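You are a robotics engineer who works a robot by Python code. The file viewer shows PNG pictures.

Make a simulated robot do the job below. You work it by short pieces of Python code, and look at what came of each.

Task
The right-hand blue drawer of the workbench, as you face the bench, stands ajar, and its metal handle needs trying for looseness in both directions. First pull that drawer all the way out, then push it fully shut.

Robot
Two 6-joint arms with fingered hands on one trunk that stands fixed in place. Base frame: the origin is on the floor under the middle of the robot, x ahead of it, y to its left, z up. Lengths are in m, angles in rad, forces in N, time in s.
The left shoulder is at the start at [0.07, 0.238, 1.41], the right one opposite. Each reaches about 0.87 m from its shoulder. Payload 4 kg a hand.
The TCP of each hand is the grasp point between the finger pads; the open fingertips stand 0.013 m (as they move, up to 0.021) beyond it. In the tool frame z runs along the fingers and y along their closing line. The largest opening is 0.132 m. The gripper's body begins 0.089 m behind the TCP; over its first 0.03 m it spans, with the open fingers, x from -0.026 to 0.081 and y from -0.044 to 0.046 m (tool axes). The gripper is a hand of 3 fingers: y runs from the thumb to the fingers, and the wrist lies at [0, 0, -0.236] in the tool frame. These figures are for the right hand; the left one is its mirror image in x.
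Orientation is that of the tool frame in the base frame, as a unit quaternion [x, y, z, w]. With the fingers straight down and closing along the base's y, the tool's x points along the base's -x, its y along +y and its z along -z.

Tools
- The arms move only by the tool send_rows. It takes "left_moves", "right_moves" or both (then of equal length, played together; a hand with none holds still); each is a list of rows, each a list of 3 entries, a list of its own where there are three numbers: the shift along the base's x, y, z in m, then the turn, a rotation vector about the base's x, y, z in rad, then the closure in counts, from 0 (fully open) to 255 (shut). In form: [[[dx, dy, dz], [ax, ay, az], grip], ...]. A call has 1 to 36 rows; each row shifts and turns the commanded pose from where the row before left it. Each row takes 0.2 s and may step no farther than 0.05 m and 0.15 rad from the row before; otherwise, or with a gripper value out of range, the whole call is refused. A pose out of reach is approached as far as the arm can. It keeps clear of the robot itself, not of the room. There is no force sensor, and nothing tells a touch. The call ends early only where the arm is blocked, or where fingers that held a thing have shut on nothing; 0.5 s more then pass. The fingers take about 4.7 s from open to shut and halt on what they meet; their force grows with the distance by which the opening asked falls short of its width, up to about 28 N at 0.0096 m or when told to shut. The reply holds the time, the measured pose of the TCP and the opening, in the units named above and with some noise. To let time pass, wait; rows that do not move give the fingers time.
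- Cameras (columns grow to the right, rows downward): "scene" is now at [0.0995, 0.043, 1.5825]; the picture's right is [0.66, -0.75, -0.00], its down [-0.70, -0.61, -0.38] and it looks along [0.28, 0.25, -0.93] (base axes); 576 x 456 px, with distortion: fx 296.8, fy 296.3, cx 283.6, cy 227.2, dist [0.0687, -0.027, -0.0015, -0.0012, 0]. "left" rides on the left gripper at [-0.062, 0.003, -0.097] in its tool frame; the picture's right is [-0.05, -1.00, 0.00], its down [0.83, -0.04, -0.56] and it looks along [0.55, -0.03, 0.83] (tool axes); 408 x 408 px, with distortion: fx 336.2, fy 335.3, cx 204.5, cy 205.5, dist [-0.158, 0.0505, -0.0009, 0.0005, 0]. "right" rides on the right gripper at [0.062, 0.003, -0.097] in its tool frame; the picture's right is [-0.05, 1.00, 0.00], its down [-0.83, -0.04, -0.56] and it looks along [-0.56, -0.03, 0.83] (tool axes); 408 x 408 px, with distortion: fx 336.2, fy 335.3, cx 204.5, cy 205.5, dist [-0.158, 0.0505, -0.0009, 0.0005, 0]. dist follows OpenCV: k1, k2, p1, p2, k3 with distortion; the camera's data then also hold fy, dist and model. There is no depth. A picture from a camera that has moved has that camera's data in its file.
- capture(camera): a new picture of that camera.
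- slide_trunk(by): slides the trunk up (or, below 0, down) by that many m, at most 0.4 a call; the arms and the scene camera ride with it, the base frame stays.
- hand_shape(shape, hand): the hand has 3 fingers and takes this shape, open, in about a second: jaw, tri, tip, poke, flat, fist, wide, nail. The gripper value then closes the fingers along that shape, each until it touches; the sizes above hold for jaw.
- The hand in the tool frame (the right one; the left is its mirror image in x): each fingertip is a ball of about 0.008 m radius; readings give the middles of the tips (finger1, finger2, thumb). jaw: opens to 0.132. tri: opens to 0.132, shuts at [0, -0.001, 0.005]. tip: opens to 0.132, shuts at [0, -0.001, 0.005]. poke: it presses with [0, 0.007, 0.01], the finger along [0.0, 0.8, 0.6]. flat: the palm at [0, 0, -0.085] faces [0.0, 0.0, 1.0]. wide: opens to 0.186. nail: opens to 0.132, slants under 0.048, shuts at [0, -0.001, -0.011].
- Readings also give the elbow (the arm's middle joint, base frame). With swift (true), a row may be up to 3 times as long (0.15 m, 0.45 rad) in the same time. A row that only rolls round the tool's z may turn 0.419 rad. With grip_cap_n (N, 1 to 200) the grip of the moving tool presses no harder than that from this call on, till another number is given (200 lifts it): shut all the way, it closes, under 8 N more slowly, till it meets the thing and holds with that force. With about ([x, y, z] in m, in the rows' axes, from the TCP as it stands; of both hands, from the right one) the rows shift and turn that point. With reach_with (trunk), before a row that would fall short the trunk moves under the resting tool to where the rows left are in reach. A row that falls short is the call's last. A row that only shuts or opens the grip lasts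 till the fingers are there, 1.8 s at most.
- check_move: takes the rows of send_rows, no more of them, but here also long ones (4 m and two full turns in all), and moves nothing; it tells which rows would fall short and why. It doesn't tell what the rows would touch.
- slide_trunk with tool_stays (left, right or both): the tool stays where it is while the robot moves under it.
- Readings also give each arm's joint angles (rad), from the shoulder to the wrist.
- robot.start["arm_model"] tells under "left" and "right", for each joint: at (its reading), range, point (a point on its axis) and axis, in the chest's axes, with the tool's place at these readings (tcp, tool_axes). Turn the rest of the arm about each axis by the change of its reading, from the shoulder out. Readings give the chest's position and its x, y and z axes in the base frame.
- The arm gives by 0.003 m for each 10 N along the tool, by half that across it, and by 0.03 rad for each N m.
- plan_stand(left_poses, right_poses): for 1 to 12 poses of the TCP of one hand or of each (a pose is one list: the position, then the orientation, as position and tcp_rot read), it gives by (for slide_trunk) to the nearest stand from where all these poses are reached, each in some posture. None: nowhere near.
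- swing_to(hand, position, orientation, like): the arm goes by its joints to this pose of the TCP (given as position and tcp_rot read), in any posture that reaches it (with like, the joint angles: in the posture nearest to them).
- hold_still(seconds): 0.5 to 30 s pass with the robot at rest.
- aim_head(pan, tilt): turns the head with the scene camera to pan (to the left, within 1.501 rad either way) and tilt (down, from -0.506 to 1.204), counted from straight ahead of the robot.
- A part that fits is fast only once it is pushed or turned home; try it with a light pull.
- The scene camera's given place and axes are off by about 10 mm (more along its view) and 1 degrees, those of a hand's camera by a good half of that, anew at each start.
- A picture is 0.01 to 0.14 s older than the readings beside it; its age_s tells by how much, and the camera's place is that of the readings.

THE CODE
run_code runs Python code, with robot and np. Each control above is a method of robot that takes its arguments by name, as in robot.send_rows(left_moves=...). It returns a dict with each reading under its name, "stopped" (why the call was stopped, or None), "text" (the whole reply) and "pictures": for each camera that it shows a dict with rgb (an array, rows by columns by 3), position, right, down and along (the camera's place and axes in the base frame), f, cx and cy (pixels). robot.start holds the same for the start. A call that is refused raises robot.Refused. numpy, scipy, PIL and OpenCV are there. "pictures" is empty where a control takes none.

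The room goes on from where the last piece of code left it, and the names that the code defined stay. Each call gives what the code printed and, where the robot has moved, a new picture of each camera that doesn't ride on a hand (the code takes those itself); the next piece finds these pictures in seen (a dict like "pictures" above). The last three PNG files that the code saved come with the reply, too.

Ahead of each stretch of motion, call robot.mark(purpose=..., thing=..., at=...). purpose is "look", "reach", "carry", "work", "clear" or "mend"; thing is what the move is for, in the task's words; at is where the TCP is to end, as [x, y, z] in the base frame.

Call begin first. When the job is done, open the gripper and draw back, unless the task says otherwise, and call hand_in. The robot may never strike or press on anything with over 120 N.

Request:
begin()

```text
The code runs in /workdir/runs/start0.
time_s: 0.0
left_position: [0.265, 0.3956, 0.933]
left_tcp_rot: [0.0, 1.0, -0.001, -0.001]
left_gripper_width: 0.1317
left_shape: jaw
left_fingertips: [[-0.012, 0.0738, 0.0052], [0.0117, 0.0737, 0.0054], [0.0004, -0.0757, 0.0037]]
left_joint angles: [-0.749, 1.307, 0.0, 2.183, 0.913, -1.107, 2.239]
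left_elbow: [0.0338, 0.5462, 1.3295]
right_position: [0.4322, -0.2368, 0.9016]
right_tcp_rot: [0.0, 1.0, -0.001, -0.001]
right_gripper_width: 0.1319
right_shape: jaw
right_fingertips: [[0.0118, 0.0737, 0.0053], [-0.0117, 0.0741, 0.0048], [0.0002, -0.0751, 0.0035]]
right_joint angles: [0.056, 0.0, 0.0, 1.759, 0.0, -1.815, -1.571]
right_elbow: [0.1178, -0.2371, 1.0902]
trunk travel left (down, up): [-0.856, 0.084]
chest position: [0.0019, 0.0021, 1.4095]
chest axes: [[1.0, 0.0, -0.0014], [0.0, 1.0, -0.001], [0.0014, 0.001, 1.0]]
head pan, tilt: [0.721, 1.183]
at 0 s; pictures: scene
```

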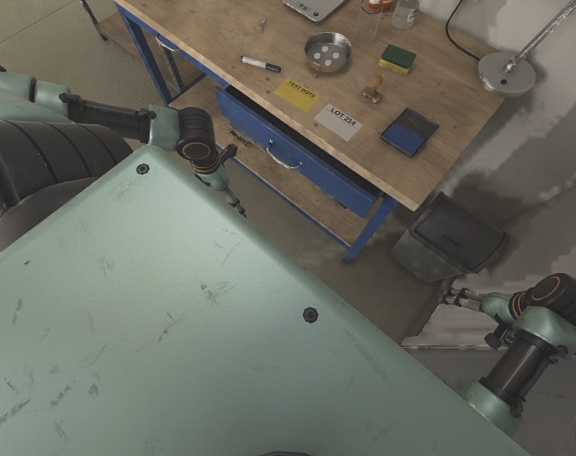

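```python
from PIL import Image
import cv2
s=robot.start
print(s.keys())
p=s['pictures']['scene']
print({k:v for k,v in p.items() if k!='rgb'})
im=Image.fromarray(p['rgb'])
im.resize((1728,1368),Image.LANCZOS).save('a.png')
im.crop((190,60,430,280)).resize((1440,1320),Image.LANCZOS).save('b.png')
print(s['arm_model'])
l=robot.capture(camera='left')
print(l['text'])
Image.fromarray(l['pictures']['left']['rgb']).resize((816,816),Image.LANCZOS).save('c.png')
```

```text
dict_keys(['stopped', 'text', 'time_s', 'left_position', 'left_tcp_rot', 'left_gripper_width', 'left_shape', 'left_fingertips', 'left_joint angles', 'left_elbow', 'right_position', 'right_tcp_rot', 'right_gripper_width', 'right_shape', 'right_fingertips', 'right_joint angles', 'right_elbow', 'trunk travel left (down, up)', 'chest position', 'chest axes', 'head pan, tilt', 'pictures', 'arm_model'])
{'position': array([0.0995, 0.043 , 1.5825]), 'right': array([ 6.594e-01, -7.518e-01, -2.000e-04]), 'down': array([-0.6967, -0.611 , -0.376 ]), 'along': array([ 0.2825,  0.248 , -0.9266]), 'f': 296.8, 'cx': 283.6, 'cy': 227.2, 'fy': 296.3, 'dist': array([ 0.0687, -0.027 , -0.0015, -0.0012,  0.    ]), 'model': 'radial', 'age_s': 0.099}
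{'left': {'at': [-0.74927, 1.3069, 0.0, 2.18341, 0.91211, -1.10689, 2.23961], 'range': [[-1.15192, 2.96706], [-0.40143, 2.56563], [0.0, 0.0], [0.03491, 2.51327], [-2.86234, 2.86234], [-2.00713, 2.00713], [-3.00197, 3.00197]], 'point': [[0.068, 0.1665, 0.0007], [0.068, 0.2363, 0.0008], [0.051, 0.3291, -0.0175], [0.0331, 0.5458, -0.0806], [0.1122, 0.5135, -0.1421], [0.2628, 0.3945, -0.2379], [0.2628, 0.3945, -0.2929]], 'axis': [[0.0, -1.0, -0.001], [0.7332, 0.0007, -0.6801], [0.0, 0.0, 0.0], [-0.6565, -0.2602, -0.708], [-0.7018, 0.5547, 0.4469], [-0.6204, -0.7843, -0.001], [-0.001, -0.0004, 1.0]], 'slides': [False, False, False, False, False, False, False], 'tcp': [0.263, 0.3946, -0.4743], 'tool_axes': [[-1.0, 0.0005, -0.001], [0.0004, 1.0, 0.0004], [0.001, 0.0004, -1.0]]}, 'right': {'at': [0.05637, 0.0, 0.0, 1.75964, 0.0, -1.81549, -1.5708], 'range': [[-1.15192, 2.96706], [-0.40143, 2.56563], [0.0, 0.0], [0.03491, 2.51327], [-2.86234, 2.86234], [-2.00713, 2.00713], [-3.00197, 3.00197]], 'point': [[0.068, -0.1692, 0.0004], [0.068, -0.239, 0.0003], [0.0736, -0.239, -0.0957], [0.1164, -0.2388, -0.318], [0.2216, -0.2387, -0.3224], [0.4296, -0.2388, -0.27], [0.4297, -0.2387, -0.325]], 'axis': [[0.0, -1.0, -0.001], [-0.9983, 0.0001, -0.0577], [0.0, 0.0, 0.0], [0.0, -1.0, -0.0009], [0.9698, -0.0002, 0.244], [0.0, -1.0, -0.0009], [0.0018, 0.0009, -1.0]], 'slides': [False, False, False, False, False, False, False], 'tcp': [0.43, -0.2386, -0.5064], 'tool_axes': [[-1.0, 0.0001, -0.0018], [0.0001, 1.0, 0.0009], [0.0018, 0.0009, -1.0]]}}
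taken
at 0 s; pictures: a.png, b.png, c.png
```

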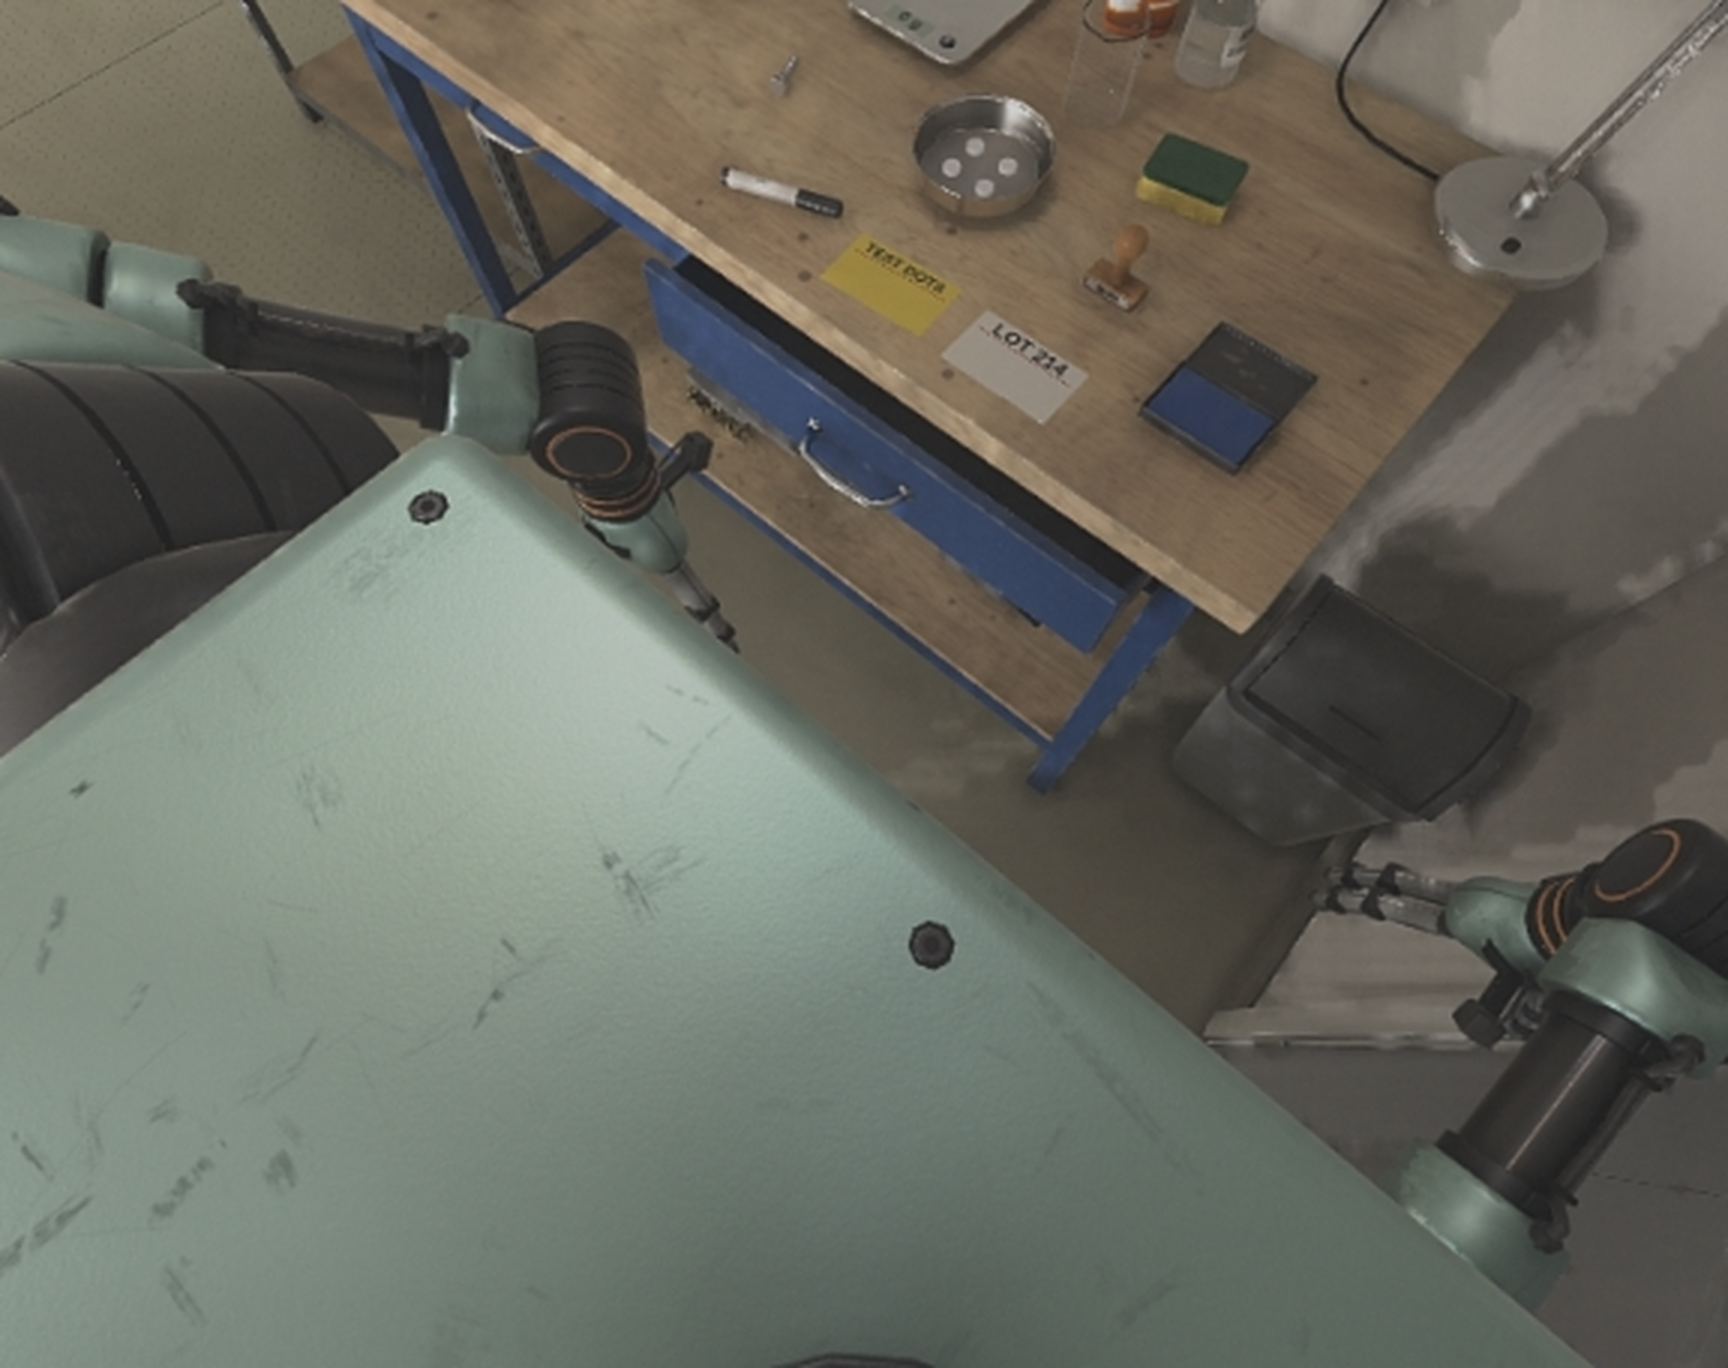

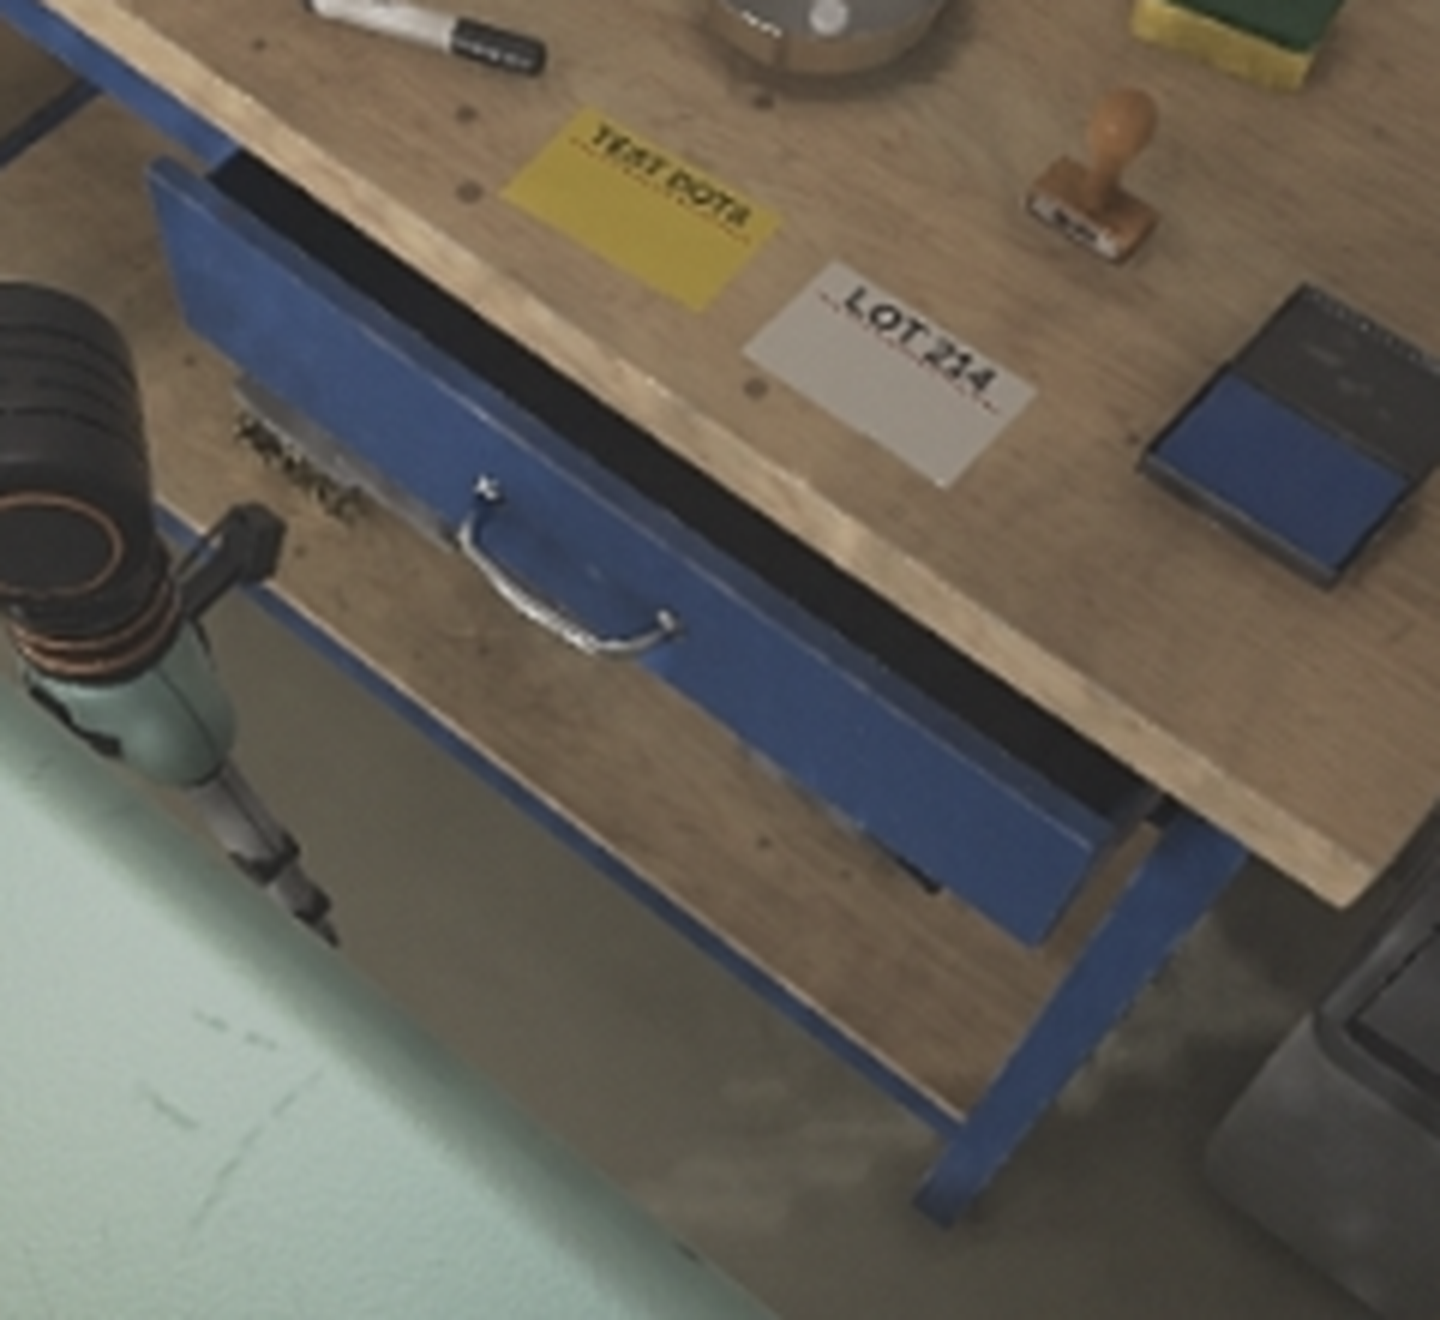

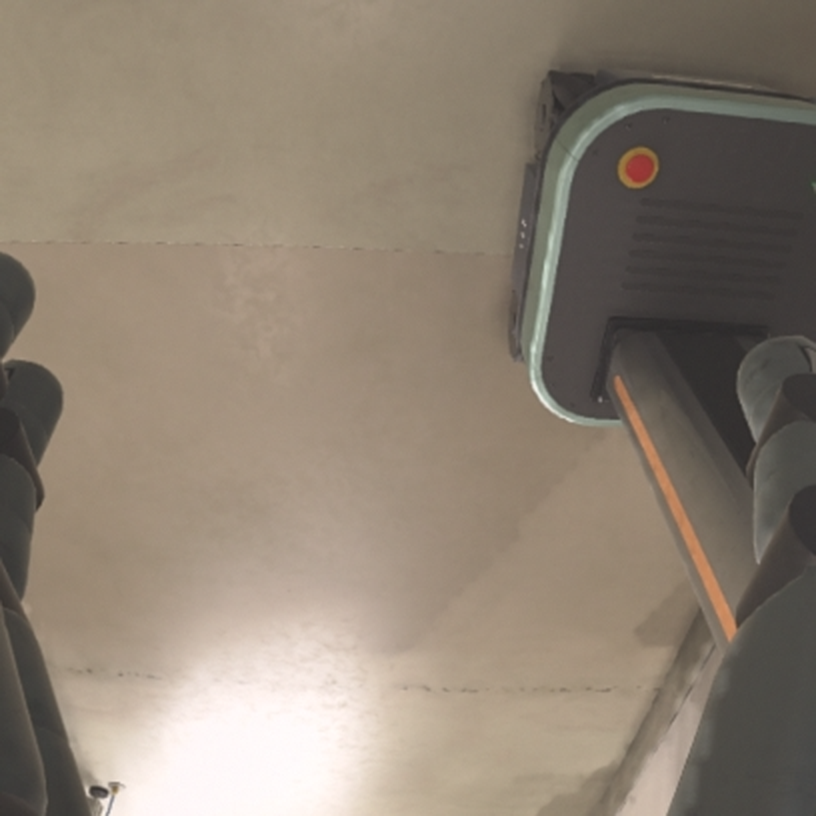

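```python
np.set_printoptions(precision=4,suppress=True)
from scipy.spatial.transform import Rotation as R
def ray(p,u,v):
    K=np.array([[p['f'],0,p['cx']],[0,p.get('fy',p['f']),p['cy']],[0,0,1]])
    xy=cv2.undistortPointsIter(np.array([[[u,v]]],float),K,np.array(p['dist']),None,None,(cv2.TERM_CRITERIA_COUNT|cv2.TERM_CRITERIA_EPS,50,1e-9))[0,0]
    d=p['right']*xy[0]+p['down']*xy[1]+p['along']
    return np.array(p['position']),d/np.linalg.norm(d)
def onz(p,u,v,z):
    o,d=ray(p,u,v); return o+d*(z-o[2])/d[2]
def proj(p,X):
    X=np.atleast_2d(X)-p['position']
    c=np.stack([X@p['right'],X@p['down'],X@p['along']],1)
    K=np.array([[p['f'],0,p['cx']],[0,p.get('fy',p['f']),p['cy']],[0,0,1]])
    return cv2.projectPoints(c,np.zeros(3),np.zeros(3),K,np.array(p['dist']))[0][:,0]
p0=p
def B(x,y): return (190+(x+.5)/6-.5,60+(y+.5)/6-.5)
def A(x,y): return ((x+.5)/3-.5,(y+.5)/3-.5)
print('foot',onz(p,*B(915,1205),0),onz(p,*B(950,1228),0))
for z in (0.75,0.8,0.85,0.9,0.95):
    print(z,'corner',onz(p,*B(1372,872),z),'edge',onz(p,*B(130,0),z),onz(p,*A(385,0),z),'back',onz(p,*A(1515,293),z))
for z in (0.65,0.7,0.75,0.8,0.85):
    print(z,'drawer top',onz(p,*B(148,172),z),onz(p,*B(1092,850),z),'handle',onz(p,*B(487,487),z),onz(p,*B(668,622),z),onz(p,*B(528,603),z))
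r=robot.capture(camera='right')
Image.fromarray(r['pictures']['right']['rgb']).resize((816,816),Image.LANCZOS).save('c.png')
```

```text
foot [0.6454 0.095  0.    ] [0.649  0.0582 0.    ]
0.75 corner [0.6828 0.0023 0.75  ] edge [0.6906 0.9278 0.75  ] [0.6944 1.422  0.75  ] back [1.2406 0.0043 0.75  ]
0.8 corner [0.6477 0.0047 0.8   ] edge [0.6551 0.8747 0.8   ] [0.6587 1.3392 0.8   ] back [1.172  0.0066 0.8   ]
0.85 corner [0.6127 0.0072 0.85  ] edge [0.6196 0.8215 0.85  ] [0.6229 1.2564 0.85  ] back [1.1035 0.0089 0.85  ]
0.9 corner [0.5777 0.0096 0.9   ] edge [0.5841 0.7684 0.9   ] [0.5872 1.1735 0.9   ] back [1.035  0.0113 0.9   ]
0.95 corner [0.5426 0.0121 0.95  ] edge [0.5486 0.7152 0.95  ] [0.5515 1.0907 0.95  ] back [0.9664 0.0136 0.95  ]
0.65 drawer top [0.6588 0.9111 0.65  ] [0.6602 0.1259 0.65  ] handle [0.6196 0.5645 0.65  ] [0.6183 0.413  0.65  ] [0.5718 0.4871 0.65  ]
0.7 drawer top [0.6289 0.8645 0.7   ] [0.6301 0.1214 0.7   ] handle [0.5917 0.5365 0.7   ] [0.5905 0.3931 0.7   ] [0.5464 0.4633 0.7   ]
0.75 drawer top [0.5989 0.818  0.75  ] [0.6   0.117 0.75 ] handle [0.5638 0.5086 0.75  ] [0.5627 0.3733 0.75  ] [0.5211 0.4395 0.75  ]
0.8 drawer top [0.5689 0.7714 0.8   ] [0.57   0.1125 0.8   ] handle [0.5359 0.4806 0.8   ] [0.5349 0.3535 0.8   ] [0.4958 0.4157 0.8   ]
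0.85 drawer top [0.5389 0.7249 0.85  ] [0.5399 0.1081 0.85  ] handle [0.508  0.4526 0.85  ] [0.5071 0.3336 0.85  ] [0.4705 0.3919 0.85  ]
at 0 s; pictures: c.png
```

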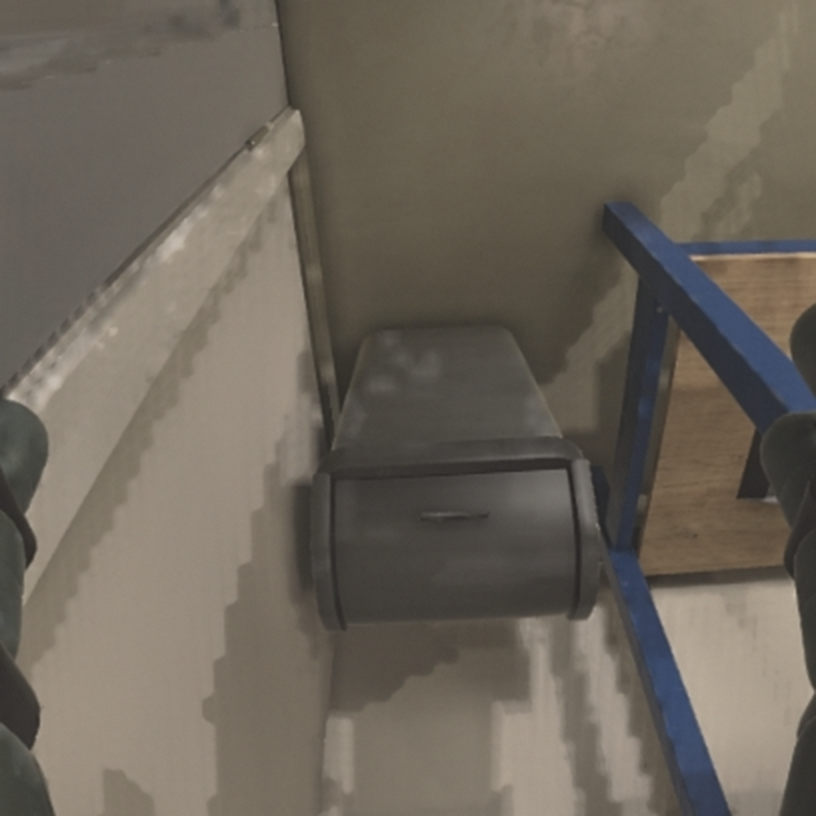

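```python
from scipy.optimize import least_squares
M=s['arm_model']['left']
def fk(q):
    pts=[np.array(x,float) for x in M['point']]; ax=[np.array(x,float) for x in M['axis']]
    Rt=np.eye(3); t=np.zeros(3); out=[]
    for i in range(7):
        out.append(Rt@pts[i]+t)
        if i==2: continue
        Ri=R.from_rotvec(ax[i]/np.linalg.norm(ax[i])*(q[i]-M['at'][i])).as_matrix()
        ti=pts[i]-Ri@pts[i]
        t=Rt@ti+t; Rt=Rt@Ri
    return Rt@np.array(M['tcp'])+t, Rt@np.array(M['tool_axes']).T, out
idx=[0,1,3,4,5,6]
lo=np.array([M['range'][i][0] for i in idx]); hi=np.array([M['range'][i][1] for i in idx])
def ik(P,Rm,chestz,q0):
    c=np.array([0.0019,0.0021,chestz])
    def f(x):
        q=np.zeros(7); q[idx]=x
        a,b,_=fk(q)
        return np.r_[a+c-P,0.3*R.from_matrix(b@Rm.T).as_rotvec()]
    r=least_squares(f,np.clip(np.array(q0)[idx],lo+1e-3,hi-1e-3),bounds=(lo,hi))
    q=np.zeros(7); q[idx]=r.x
    return q,np.linalg.norm(r.fun),fk(q)[2][3]+c
def tool(th,yaw=0):
    z=np.array([np.cos(th),0,-np.sin(th)]); y=np.array([np.sin(th),0,np.cos(th)])
    return R.from_rotvec([0,0,yaw]).as_matrix()@np.stack([np.cross(y,z),y,z],1)
for th in (20,30,40):
  for dz in (-0.12,-0.18):
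    print(th,dz)
    q=np.array([-0.3,0.5,0,1.6,0,-0.5,0.5])
    for x in (0.61,0.52,0.44,0.36,0.28,0.2):
        q,e,el=ik(np.array([x,0.445,0.74]),tool(np.radians(th)),1.4095+dz,q)
        print('  ',x,q.round(2),round(e,4),el.round(3))
qq=R.from_matrix(tool(np.radians(30))).as_quat().tolist()
print(robot.plan_stand(left_poses=[[x,0.445,0.74]+qq for x in (0.61,0.5,0.35,0.2)])['text'])
print('chest corner',[onz(p0,150,146,z) for z in (1.45,1.48,1.5)])
```

```text
20 -0.12
   0.61 [ 0.14  0.38  0.    0.86 -0.62  0.31  0.94] 0.0 [0.141 0.359 1.   ]
   0.52 [-0.19  0.46  0.    1.18 -0.29  0.25  0.74] 0.0 [0.046 0.38  1.002]
   0.44 [-0.43  0.52  0.    1.35  0.14  0.3   0.38] 0.0 [-0.02   0.397  1.025]
   0.36 [-0.65  0.56  0.    1.44  0.4   0.42  0.17] 0.0 [-0.071  0.408  1.056]
   0.28 [-0.84  0.57  0.    1.46  0.48  0.58  0.11] 0.0 [-0.111  0.411  1.087]
   0.2 [-0.98  0.55  0.    1.42  0.46  0.76  0.11] 0.0 [-0.14   0.405  1.112]
20 -0.18
   0.61 [ 0.01  0.46  0.    1.2   1.83 -0.16 -1.4 ] 0.0 [0.103 0.382 0.944]
   0.52 [-0.31  0.57  0.    1.47  2.8  -0.07 -2.23] 0.0 [0.017 0.412 0.964]
   0.44 [-0.49  0.68  0.    1.61  2.86 -0.03 -2.19] 0.041 [-0.022  0.439  0.996]
   0.36 [-0.63  0.72  0.    1.68  2.86 -0.02 -2.15] 0.0875 [-0.048  0.451  1.019]
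   0.28 [-0.75  0.72  0.    1.68  2.86 -0.08 -2.17] 0.1332 [-0.072  0.45   1.033]
   0.2 [-0.19  0.54  0.    0.03  2.86 -1.68 -2.58] 0.1477 [0.049 0.405 0.956]
30 -0.12
   0.61 [ 0.12  0.41  0.    1.02  1.39 -0.25 -1.05] 0.0 [0.134 0.368 1.003]
   0.52 [-0.21  0.51  0.    1.33  1.35 -0.16 -0.86] 0.0 [0.042 0.394 1.01 ]
   0.44 [-0.47  0.58  0.    1.5   2.27 -0.04 -1.69] 0.0 [-0.024  0.416  1.038]
   0.36 [-0.64  0.66  0.    1.59  2.86 -0.04 -2.2 ] 0.0344 [-0.058  0.436  1.07 ]
   0.28 [-0.77  0.69  0.    1.61  2.86 -0.09 -2.19] 0.0758 [-0.081  0.442  1.091]
   0.2 [-0.86  0.67  0.    1.53  2.86 -0.24 -2.22] 0.1139 [-0.101  0.437  1.103]
30 -0.18
   0.61 [ 0.02  0.5   0.    1.3   0.86 -0.34 -0.39] 0.0 [0.107 0.391 0.949]
   0.52 [-0.31  0.63  0.    1.57  0.62 -0.22  0.01] 0.0 [0.021 0.428 0.975]
   0.44 [-0.6   0.76  0.    1.74 -0.42 -0.12  1.18] 0.0 [-0.035  0.461  1.022]
   0.36 [-0.89  0.88  0.    1.84 -1.47 -0.28  2.32] 0.0 [-0.069  0.486  1.079]
   0.28 [-1.14  0.94  0.    1.87 -1.75 -0.49  2.61] 0.0 [-0.09   0.497  1.124]
   0.2 [-1.15  0.73  0.    1.71 -2.27 -0.58  2.97] 0.0335 [-0.136  0.453  1.106]
40 -0.12
   0.61 [ 0.15  0.43  0.    1.09  0.81 -0.45 -0.46] 0.0 [0.143 0.373 1.007]
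   0.52 [-0.18  0.54  0.    1.41  0.74 -0.39 -0.22] 0.0 [0.05  0.404 1.015]
   0.44 [-0.46  0.65  0.    1.6   0.59 -0.26  0.06] 0.0 [-0.017  0.432  1.048]
   0.36 [-0.73  0.74  0.    1.71 -0.16 -0.12  0.9 ] 0.0 [-0.065  0.455  1.094]
   0.28 [-0.97  0.8   0.    1.77 -1.55 -0.19  2.33] 0.0 [-0.098  0.468  1.139]
   0.2 [-1.15  0.78  0.    1.75 -2.02 -0.35  2.77] 0.0025 [-0.127  0.463  1.17 ]
40 -0.18
   0.61 [ 0.08  0.51  0.    1.34  0.67 -0.59 -0.2 ] 0.0 [0.122 0.396 0.954]
   0.52 [-0.26  0.67  0.    1.63  0.6  -0.49  0.08] 0.0 [0.035 0.439 0.981]
   0.44 [-0.58  0.85  0.    1.81  0.28 -0.33  0.58] 0.0 [-0.02   0.48   1.038]
   0.36 [-0.92  1.05  0.    1.93 -0.68 -0.31  1.7 ] 0.0 [-0.038  0.517  1.111]
   0.28 [-1.15  1.06  0.    1.95 -1.23 -0.43  2.22] 0.0129 [-0.06   0.519  1.14 ]
   0.2 [-1.15  0.8   0.    1.81 -1.86 -0.38  2.62] 0.0526 [-0.121  0.469  1.112]
by: -0.1
chest corner [array([0.1281, 0.1625, 1.45  ]), array([0.1217, 0.1354, 1.48  ]), array([0.1173, 0.1174, 1.5   ])]
at 0 s; pictures: scene
```

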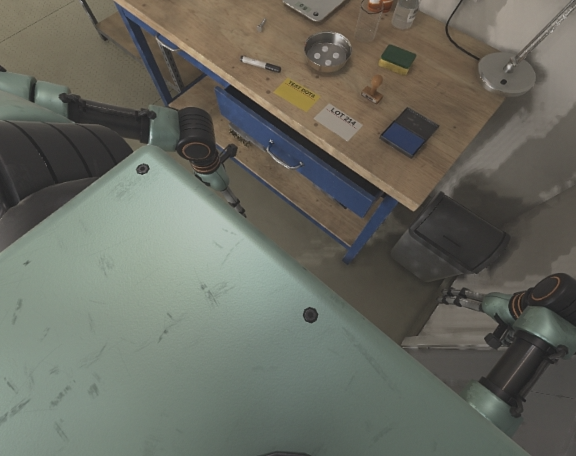

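```python
for th in (5,10,15):
  for dz in (-0.12,-0.15,-0.18):
    print(th,dz)
    q=np.array([-0.3,0.5,0,1.6,0,0.5,0.5])
    for x in (0.61,0.52,0.44,0.36,0.28,0.2):
        q,e,el=ik(np.array([x,0.445,0.74]),tool(np.radians(th)),1.4095+dz,q)
        print('  ',x,q.round(2),round(e,4),el.round(3))
# average several stills for a cleaner picture
def avg(cam,n=8):
    ps=[robot.capture(camera=cam)['pictures'][cam] for _ in range(n)]
    o=dict(ps[0]); o['rgb']=np.mean([x['rgb'].astype(float) for x in ps],0).round().astype(np.uint8)
    for k in ('position','right','down','along'): o[k]=np.mean([x[k] for x in ps],0)
    return o
S0=avg('scene')
Image.fromarray(S0['rgb']).crop((255,125,315,185)).resize((1200,1200),Image.BICUBIC).save('a.png')
Image.fromarray(S0['rgb']).crop((100,0,250,130)).resize((1200,1040),Image.BICUBIC).save('b.png')
Image.fromarray(S0['rgb']).crop((330,170,430,270)).resize((1200,1200),Image.BICUBIC).save('c.png')
```

```text
5 -0.12
   0.61 [ 0.42  0.33  0.    0.19 -0.2   0.89  0.41] 0.0052 [0.222 0.341 1.026]
   0.52 [ 0.36  0.35  0.    0.03 -0.16  1.17  0.39] 0.0237 [0.204 0.348 1.019]
   0.44 [ 0.22  0.36  0.    0.03 -0.11  1.33  0.38] 0.0419 [0.165 0.352 1.004]
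   0.36 [ 0.08  0.37  0.    0.03 -0.06  1.49  0.38] 0.0518 [0.123 0.354 0.995]
   0.28 [-0.07  0.37  0.    0.03 -0.01  1.63  0.37] 0.0533 [0.08  0.355 0.99 ]
   0.2 [-0.21  0.36  0.    0.03  0.04  1.74  0.37] 0.0463 [0.037 0.353 0.991]
5 -0.15
   0.61 [ 0.19  0.36  0.    0.67 -0.16  0.65  0.48] 0.0 [0.158 0.351 0.972]
   0.52 [-0.15  0.42  0.    1.04  0.05  0.59  0.38] 0.0 [0.056 0.369 0.966]
   0.44 [-0.39  0.46  0.    1.21  0.22  0.65  0.27] 0.0 [-0.011  0.382  0.984]
   0.36 [-0.6   0.49  0.    1.29  0.34  0.76  0.19] 0.0 [-0.063  0.39   1.01 ]
   0.28 [-0.76  0.5   0.    1.31  0.39  0.91  0.16] 0.0 [-0.103  0.392  1.036]
   0.2 [-0.89  0.48  0.    1.25  0.38  1.09  0.17] 0.0 [-0.131  0.386  1.057]
5 -0.18
   0.61 [ 0.09  0.39  0.    0.92 -0.14  0.5   0.52] 0.0 [0.126 0.362 0.938]
   0.52 [-0.23  0.47  0.    1.22  0.14  0.48  0.34] 0.0 [0.034 0.383 0.945]
   0.44 [-0.47  0.52  0.    1.37  0.36  0.57  0.19] 0.0 [-0.029  0.399  0.969]
   0.36 [-0.69  0.56  0.    1.45  0.48  0.7   0.1 ] 0.0 [-0.079  0.409  1.001]
   0.28 [-0.86  0.57  0.    1.46  0.51  0.87  0.08] 0.0 [-0.116  0.41   1.032]
   0.2 [-1.    0.54  0.    1.41  0.48  1.05  0.1 ] 0.0 [-0.144  0.403  1.055]
10 -0.12
   0.61 [ 0.26  0.35  0.    0.53 -0.24  0.64  0.51] 0.0 [0.178 0.347 1.007]
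   0.52 [-0.11  0.4   0.    0.97 -0.05  0.55  0.45] 0.0 [0.067 0.365 0.994]
   0.44 [-0.36  0.45  0.    1.15  0.14  0.59  0.33] 0.0 [-0.002  0.377  1.009]
   0.36 [-0.56  0.47  0.    1.24  0.27  0.69  0.24] 0.0 [-0.056  0.385  1.033]
   0.28 [-0.73  0.48  0.    1.25  0.33  0.84  0.19] 0.0 [-0.096  0.386  1.058]
   0.2 [-0.85  0.46  0.    1.2   0.33  1.02  0.19] 0.0 [-0.125  0.381  1.077]
10 -0.15
   0.61 [ 0.13  0.38  0.    0.83 -0.25  0.47  0.59] 0.0 [0.138 0.358 0.969]
   0.52 [-0.2   0.45  0.    1.16  0.02  0.43  0.43] 0.0 [0.043 0.378 0.971]
   0.44 [-0.44  0.5   0.    1.32  0.26  0.5   0.26] 0.0 [-0.022  0.393  0.993]
   0.36 [-0.65  0.54  0.    1.4   0.41  0.63  0.15] 0.0 [-0.073  0.402  1.023]
   0.28 [-0.83  0.54  0.    1.41  0.46  0.79  0.12] 0.0 [-0.111  0.404  1.052]
   0.2 [-0.96  0.52  0.    1.36  0.44  0.97  0.13] 0.0 [-0.14   0.398  1.075]
10 -0.18
   0.61 [ 0.04  0.42  0.    1.04 -0.27  0.34  0.66] 0.0 [0.113 0.369 0.939]
   0.52 [-0.27  0.5   0.    1.31  0.13  0.34  0.38] 0.0 [0.025 0.393 0.951]
   0.44 [-0.51  0.57  0.    1.46  0.44  0.43  0.14] 0.0 [-0.037  0.411  0.98 ]
   0.36 [-0.74  0.61  0.    1.54  0.59  0.59  0.03] 0.0 [-0.084  0.422  1.016]
   0.28 [-0.93  0.62  0.    1.56  0.61  0.76  0.01] 0.0 [-0.12   0.425  1.049]
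   0.2 [-1.06  0.59  0.    1.51  0.56  0.94  0.05] 0.0 [-0.148  0.417  1.075]
15 -0.12
   0.61 [ 0.18  0.37  0.    0.73 -0.36  0.45  0.66] 0.0 [0.154 0.353 1.002]
   0.52 [-0.16  0.43  0.    1.09 -0.12  0.39  0.54] 0.0 [0.054 0.372 0.998]
   0.44 [-0.4   0.48  0.    1.26  0.15  0.44  0.34] 0.0 [-0.013  0.387  1.017]
   0.36 [-0.61  0.51  0.    1.35  0.32  0.55  0.21] 0.0 [-0.065  0.396  1.044]
   0.28 [-0.79  0.52  0.    1.36  0.39  0.71  0.16] 0.0 [-0.105  0.398  1.072]
   0.2 [-0.92  0.5   0.    1.31  0.39  0.88  0.16] 0.0 [-0.134  0.393  1.095]
15 -0.15
   0.61 [ 0.09  0.4   0.    0.96 -0.44  0.32  0.8 ] 0.0 [0.125 0.364 0.969]
   0.52 [-0.23  0.48  0.    1.25 -0.05  0.29  0.53] 0.0 [0.034 0.386 0.977]
   0.44 [-0.48  0.54  0.    1.41  0.31  0.36  0.24] 0.0 [-0.029  0.404  1.003]
   0.36 [-0.7   0.58  0.    1.49  0.5   0.5   0.09] 0.0 [-0.079  0.415  1.036]
   0.28 [-0.88  0.59  0.    1.51  0.55  0.67  0.05] 0.0 [-0.116  0.418  1.068]
   0.2 [-1.02  0.57  0.    1.46  0.51  0.85  0.08] 0.0 [-0.145  0.411  1.094]
15 -0.18
   0.61 [ 0.02  0.44  0.    1.13 -0.58  0.22  1.  ] 0.0 [0.106 0.376 0.941]
   0.52 [-0.29  0.54  0.    1.4   0.07  0.2   0.46] 0.0 [0.02  0.402 0.958]
   0.44 [-0.55  0.61  0.    1.55  0.57  0.31  0.05] 0.0 [-0.041  0.423  0.991]
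   0.36 [-0.78  0.67  0.    1.63  0.74  0.48 -0.08] 0.0 [-0.086  0.437  1.031]
   0.28 [-0.98  0.68  0.    1.64  0.74  0.66 -0.07] 0.0 [-0.12   0.441  1.067]
   0.2 [-1.13  0.65  0.    1.6   0.66  0.85 -0.02] 0.0 [-0.148  0.432  1.094]
at 0 s; pictures: a.png, b.png, c.png
```

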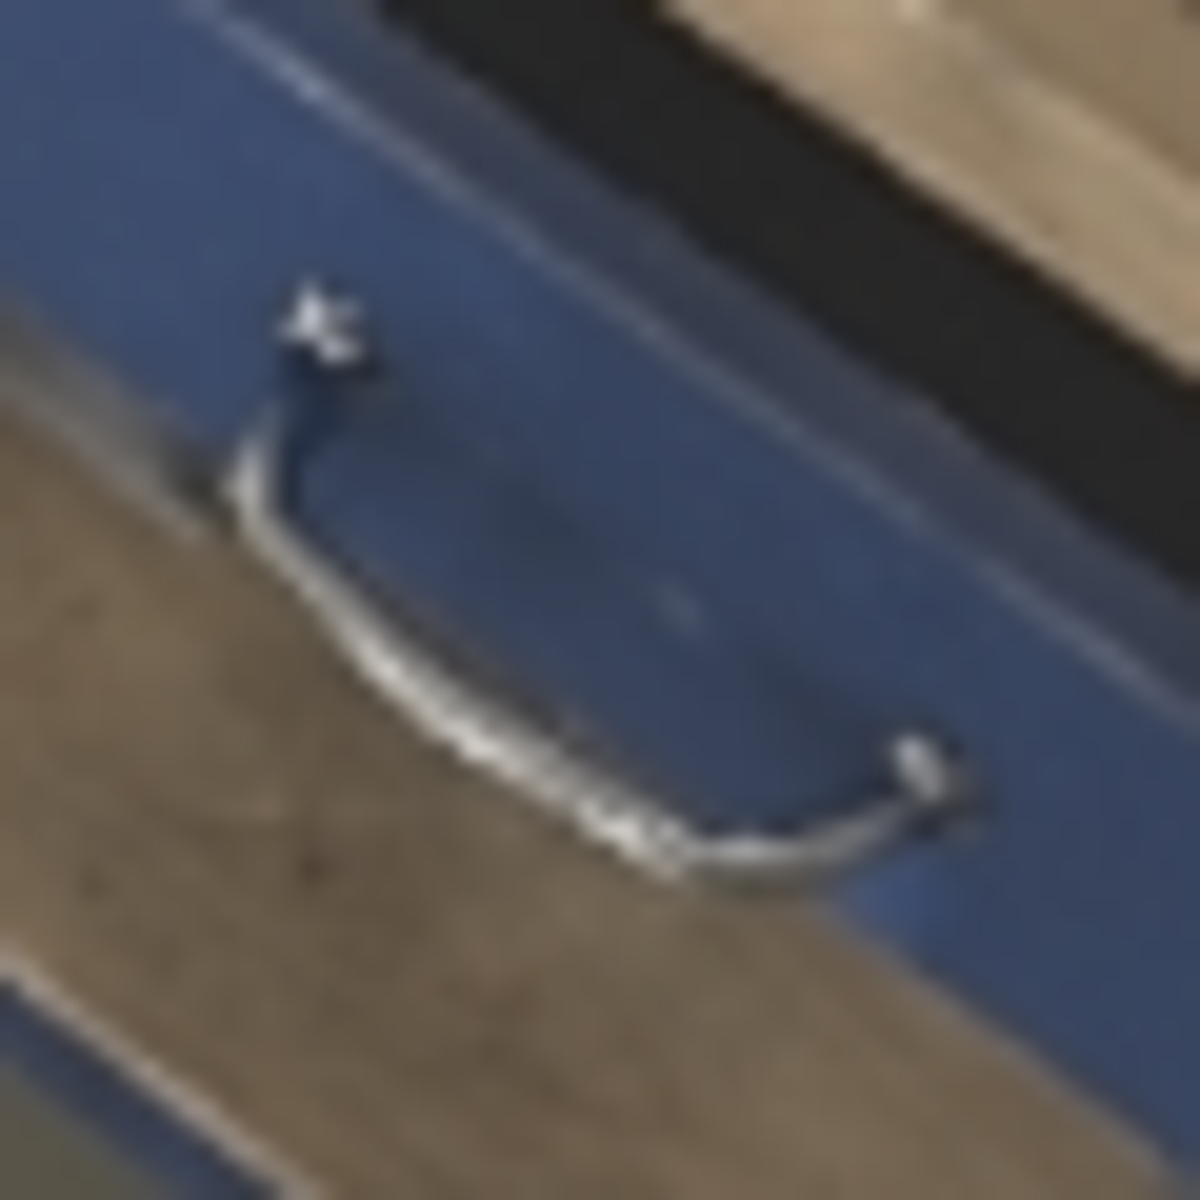

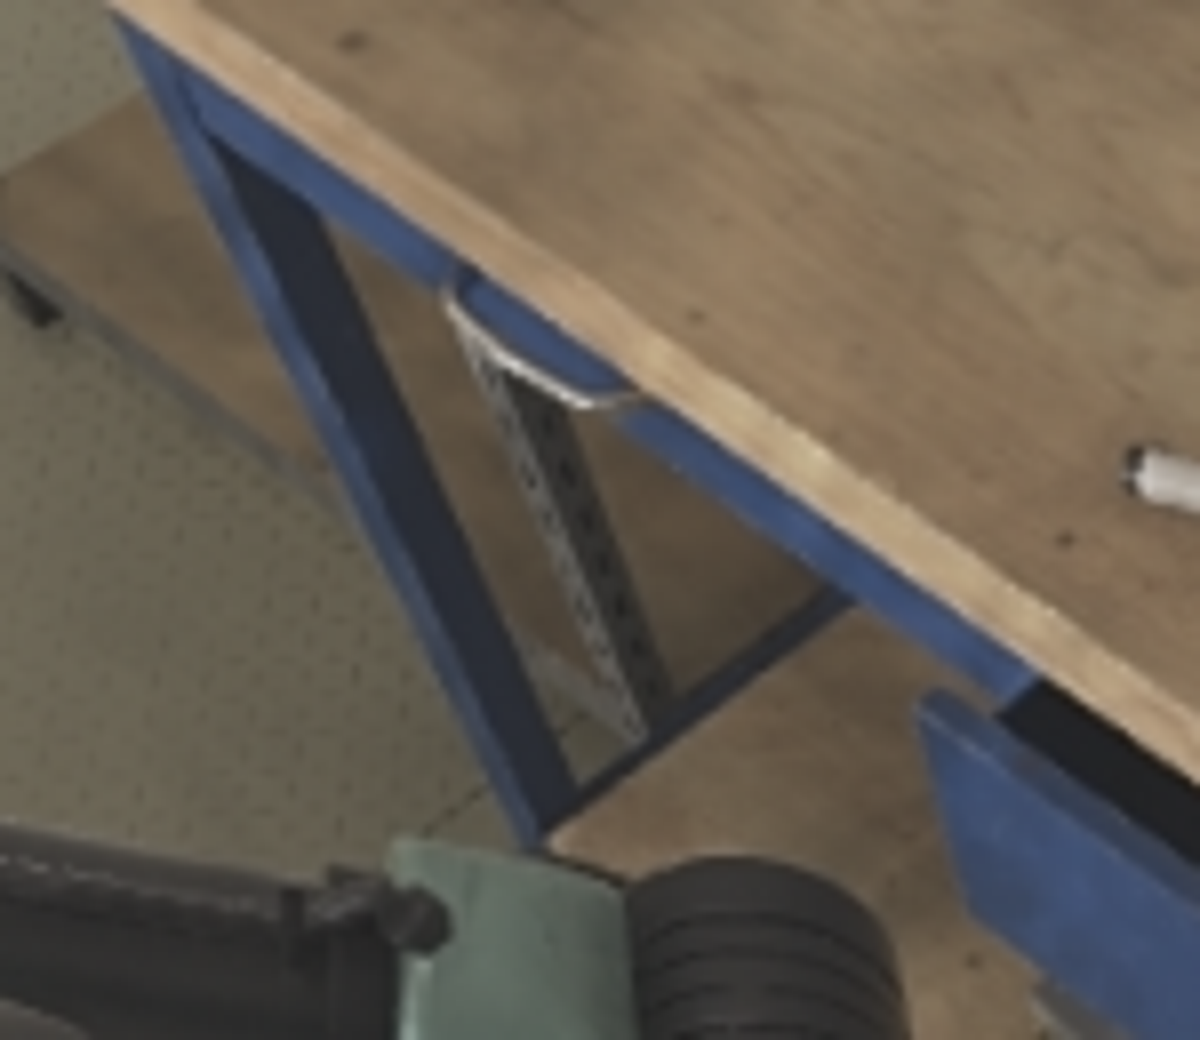

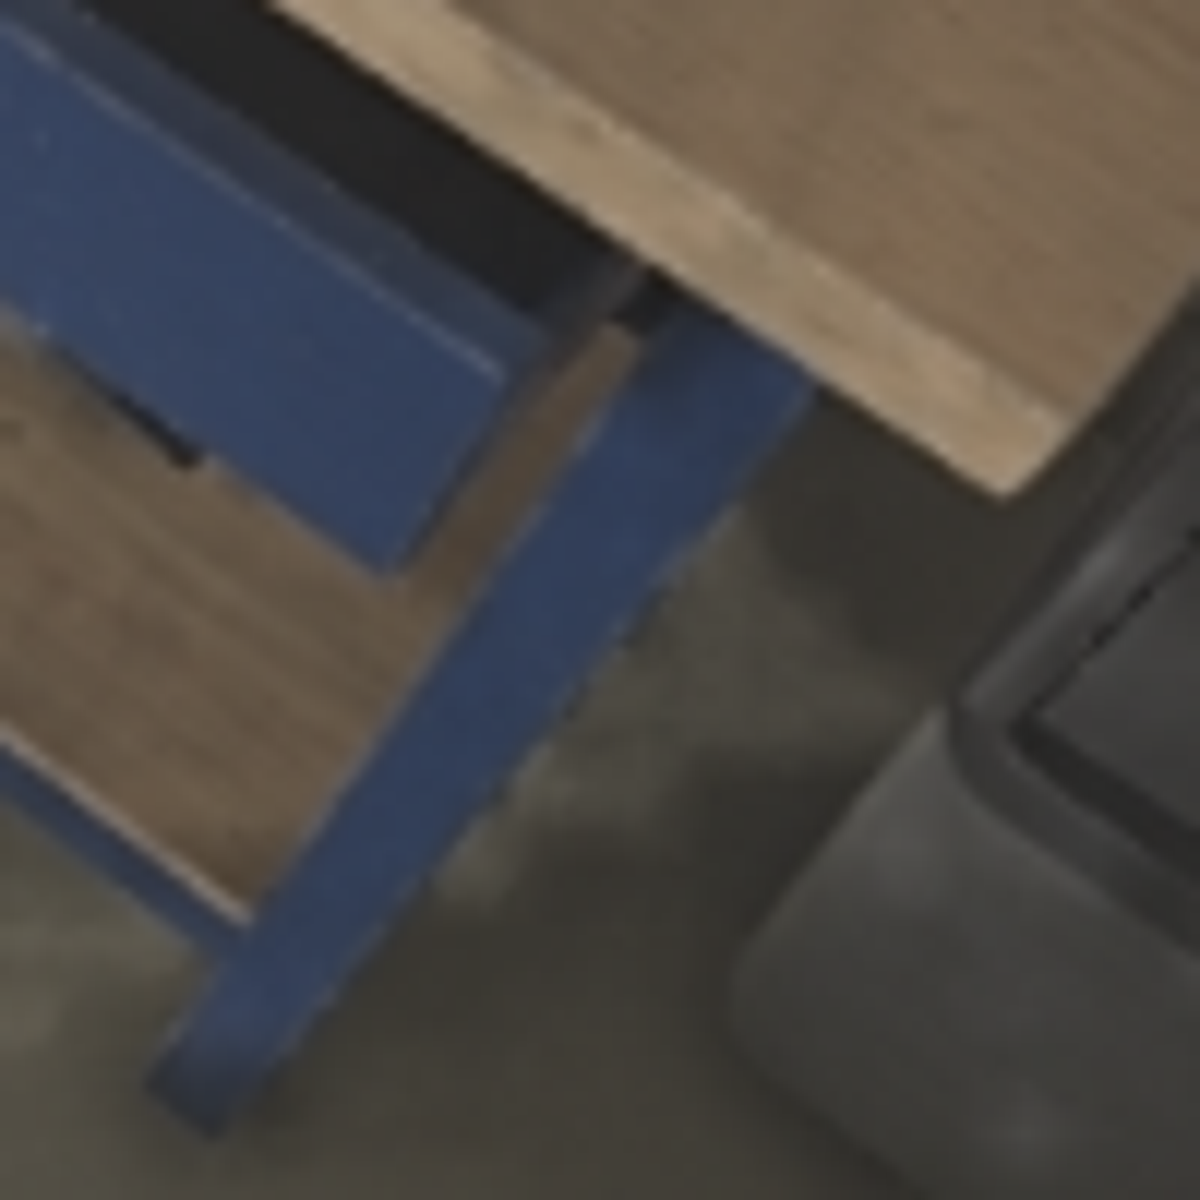

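```python
robot.mark(purpose="reach",thing="metal handle of the right-hand blue drawer",at=[0.53,0.445,0.74])
r=robot.slide_trunk(by=-0.15)
print(r['text'])
S1=avg('scene')
print({k:v for k,v in S1.items() if k!='rgb'})
print({k:v for k,v in S0.items() if k!='rgb'})
Image.fromarray(S1['rgb']).resize((1728,1368),Image.LANCZOS).save('a.png')
```

```text
time_s: 2.4
left_position: [0.2656, 0.3972, 0.7842]
left_tcp_rot: [0.0, 1.0, -0.001, -0.001]
left_gripper_width: 0.1317
left_shape: jaw
left_fingertips: [[-0.012, 0.0738, 0.0052], [0.0117, 0.0737, 0.0054], [0.0004, -0.0757, 0.0037]]
left_joint angles: [-0.749, 1.307, 0.0, 2.182, 0.915, -1.107, 2.238]
left_elbow: [0.0329, 0.5474, 1.1781]
right_position: [0.4321, -0.2368, 0.7531]
right_tcp_rot: [0.0, 1.0, -0.001, -0.001]
right_gripper_width: 0.1319
right_shape: jaw
right_fingertips: [[0.0118, 0.0737, 0.0053], [-0.0117, 0.0741, 0.0048], [0.0002, -0.0751, 0.0035]]
right_joint angles: [0.056, -0.002, 0.0, 1.763, -0.003, -1.819, -1.571]
right_elbow: [0.1162, -0.2374, 0.9416]
trunk travel left (down, up): [-0.706, 0.234]
chest position: [0.0017, 0.0004, 1.259]
chest axes: [[1.0, 0.0, -0.0012], [0.0, 1.0, -0.0009], [0.0012, 0.0009, 1.0]]
head pan, tilt: [0.721, 1.183]
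{'position': array([0.099 , 0.0428, 1.4325]), 'right': array([ 0.6594, -0.7518, -0.0001]), 'down': array([-0.6966, -0.611 , -0.3761]), 'along': array([ 0.2827,  0.2481, -0.9266]), 'f': 296.8, 'cx': 283.6, 'cy': 227.2, 'fy': 296.3, 'dist': array([ 0.0687, -0.027 , -0.0015, -0.0012,  0.    ]), 'model': 'radial', 'age_s': 0.109}
{'position': array([0.0995, 0.043 , 1.5825]), 'right': array([ 0.6594, -0.7518, -0.0002]), 'down': array([-0.6967, -0.611 , -0.376 ]), 'along': array([ 0.2825,  0.248 , -0.9266]), 'f': 296.8, 'cx': 283.6, 'cy': 227.2, 'fy': 296.3, 'dist': array([ 0.0687, -0.027 , -0.0015, -0.0012,  0.    ]), 'model': 'radial', 'age_s': 0.099}
at 2 s; pictures: scene, a.png
```

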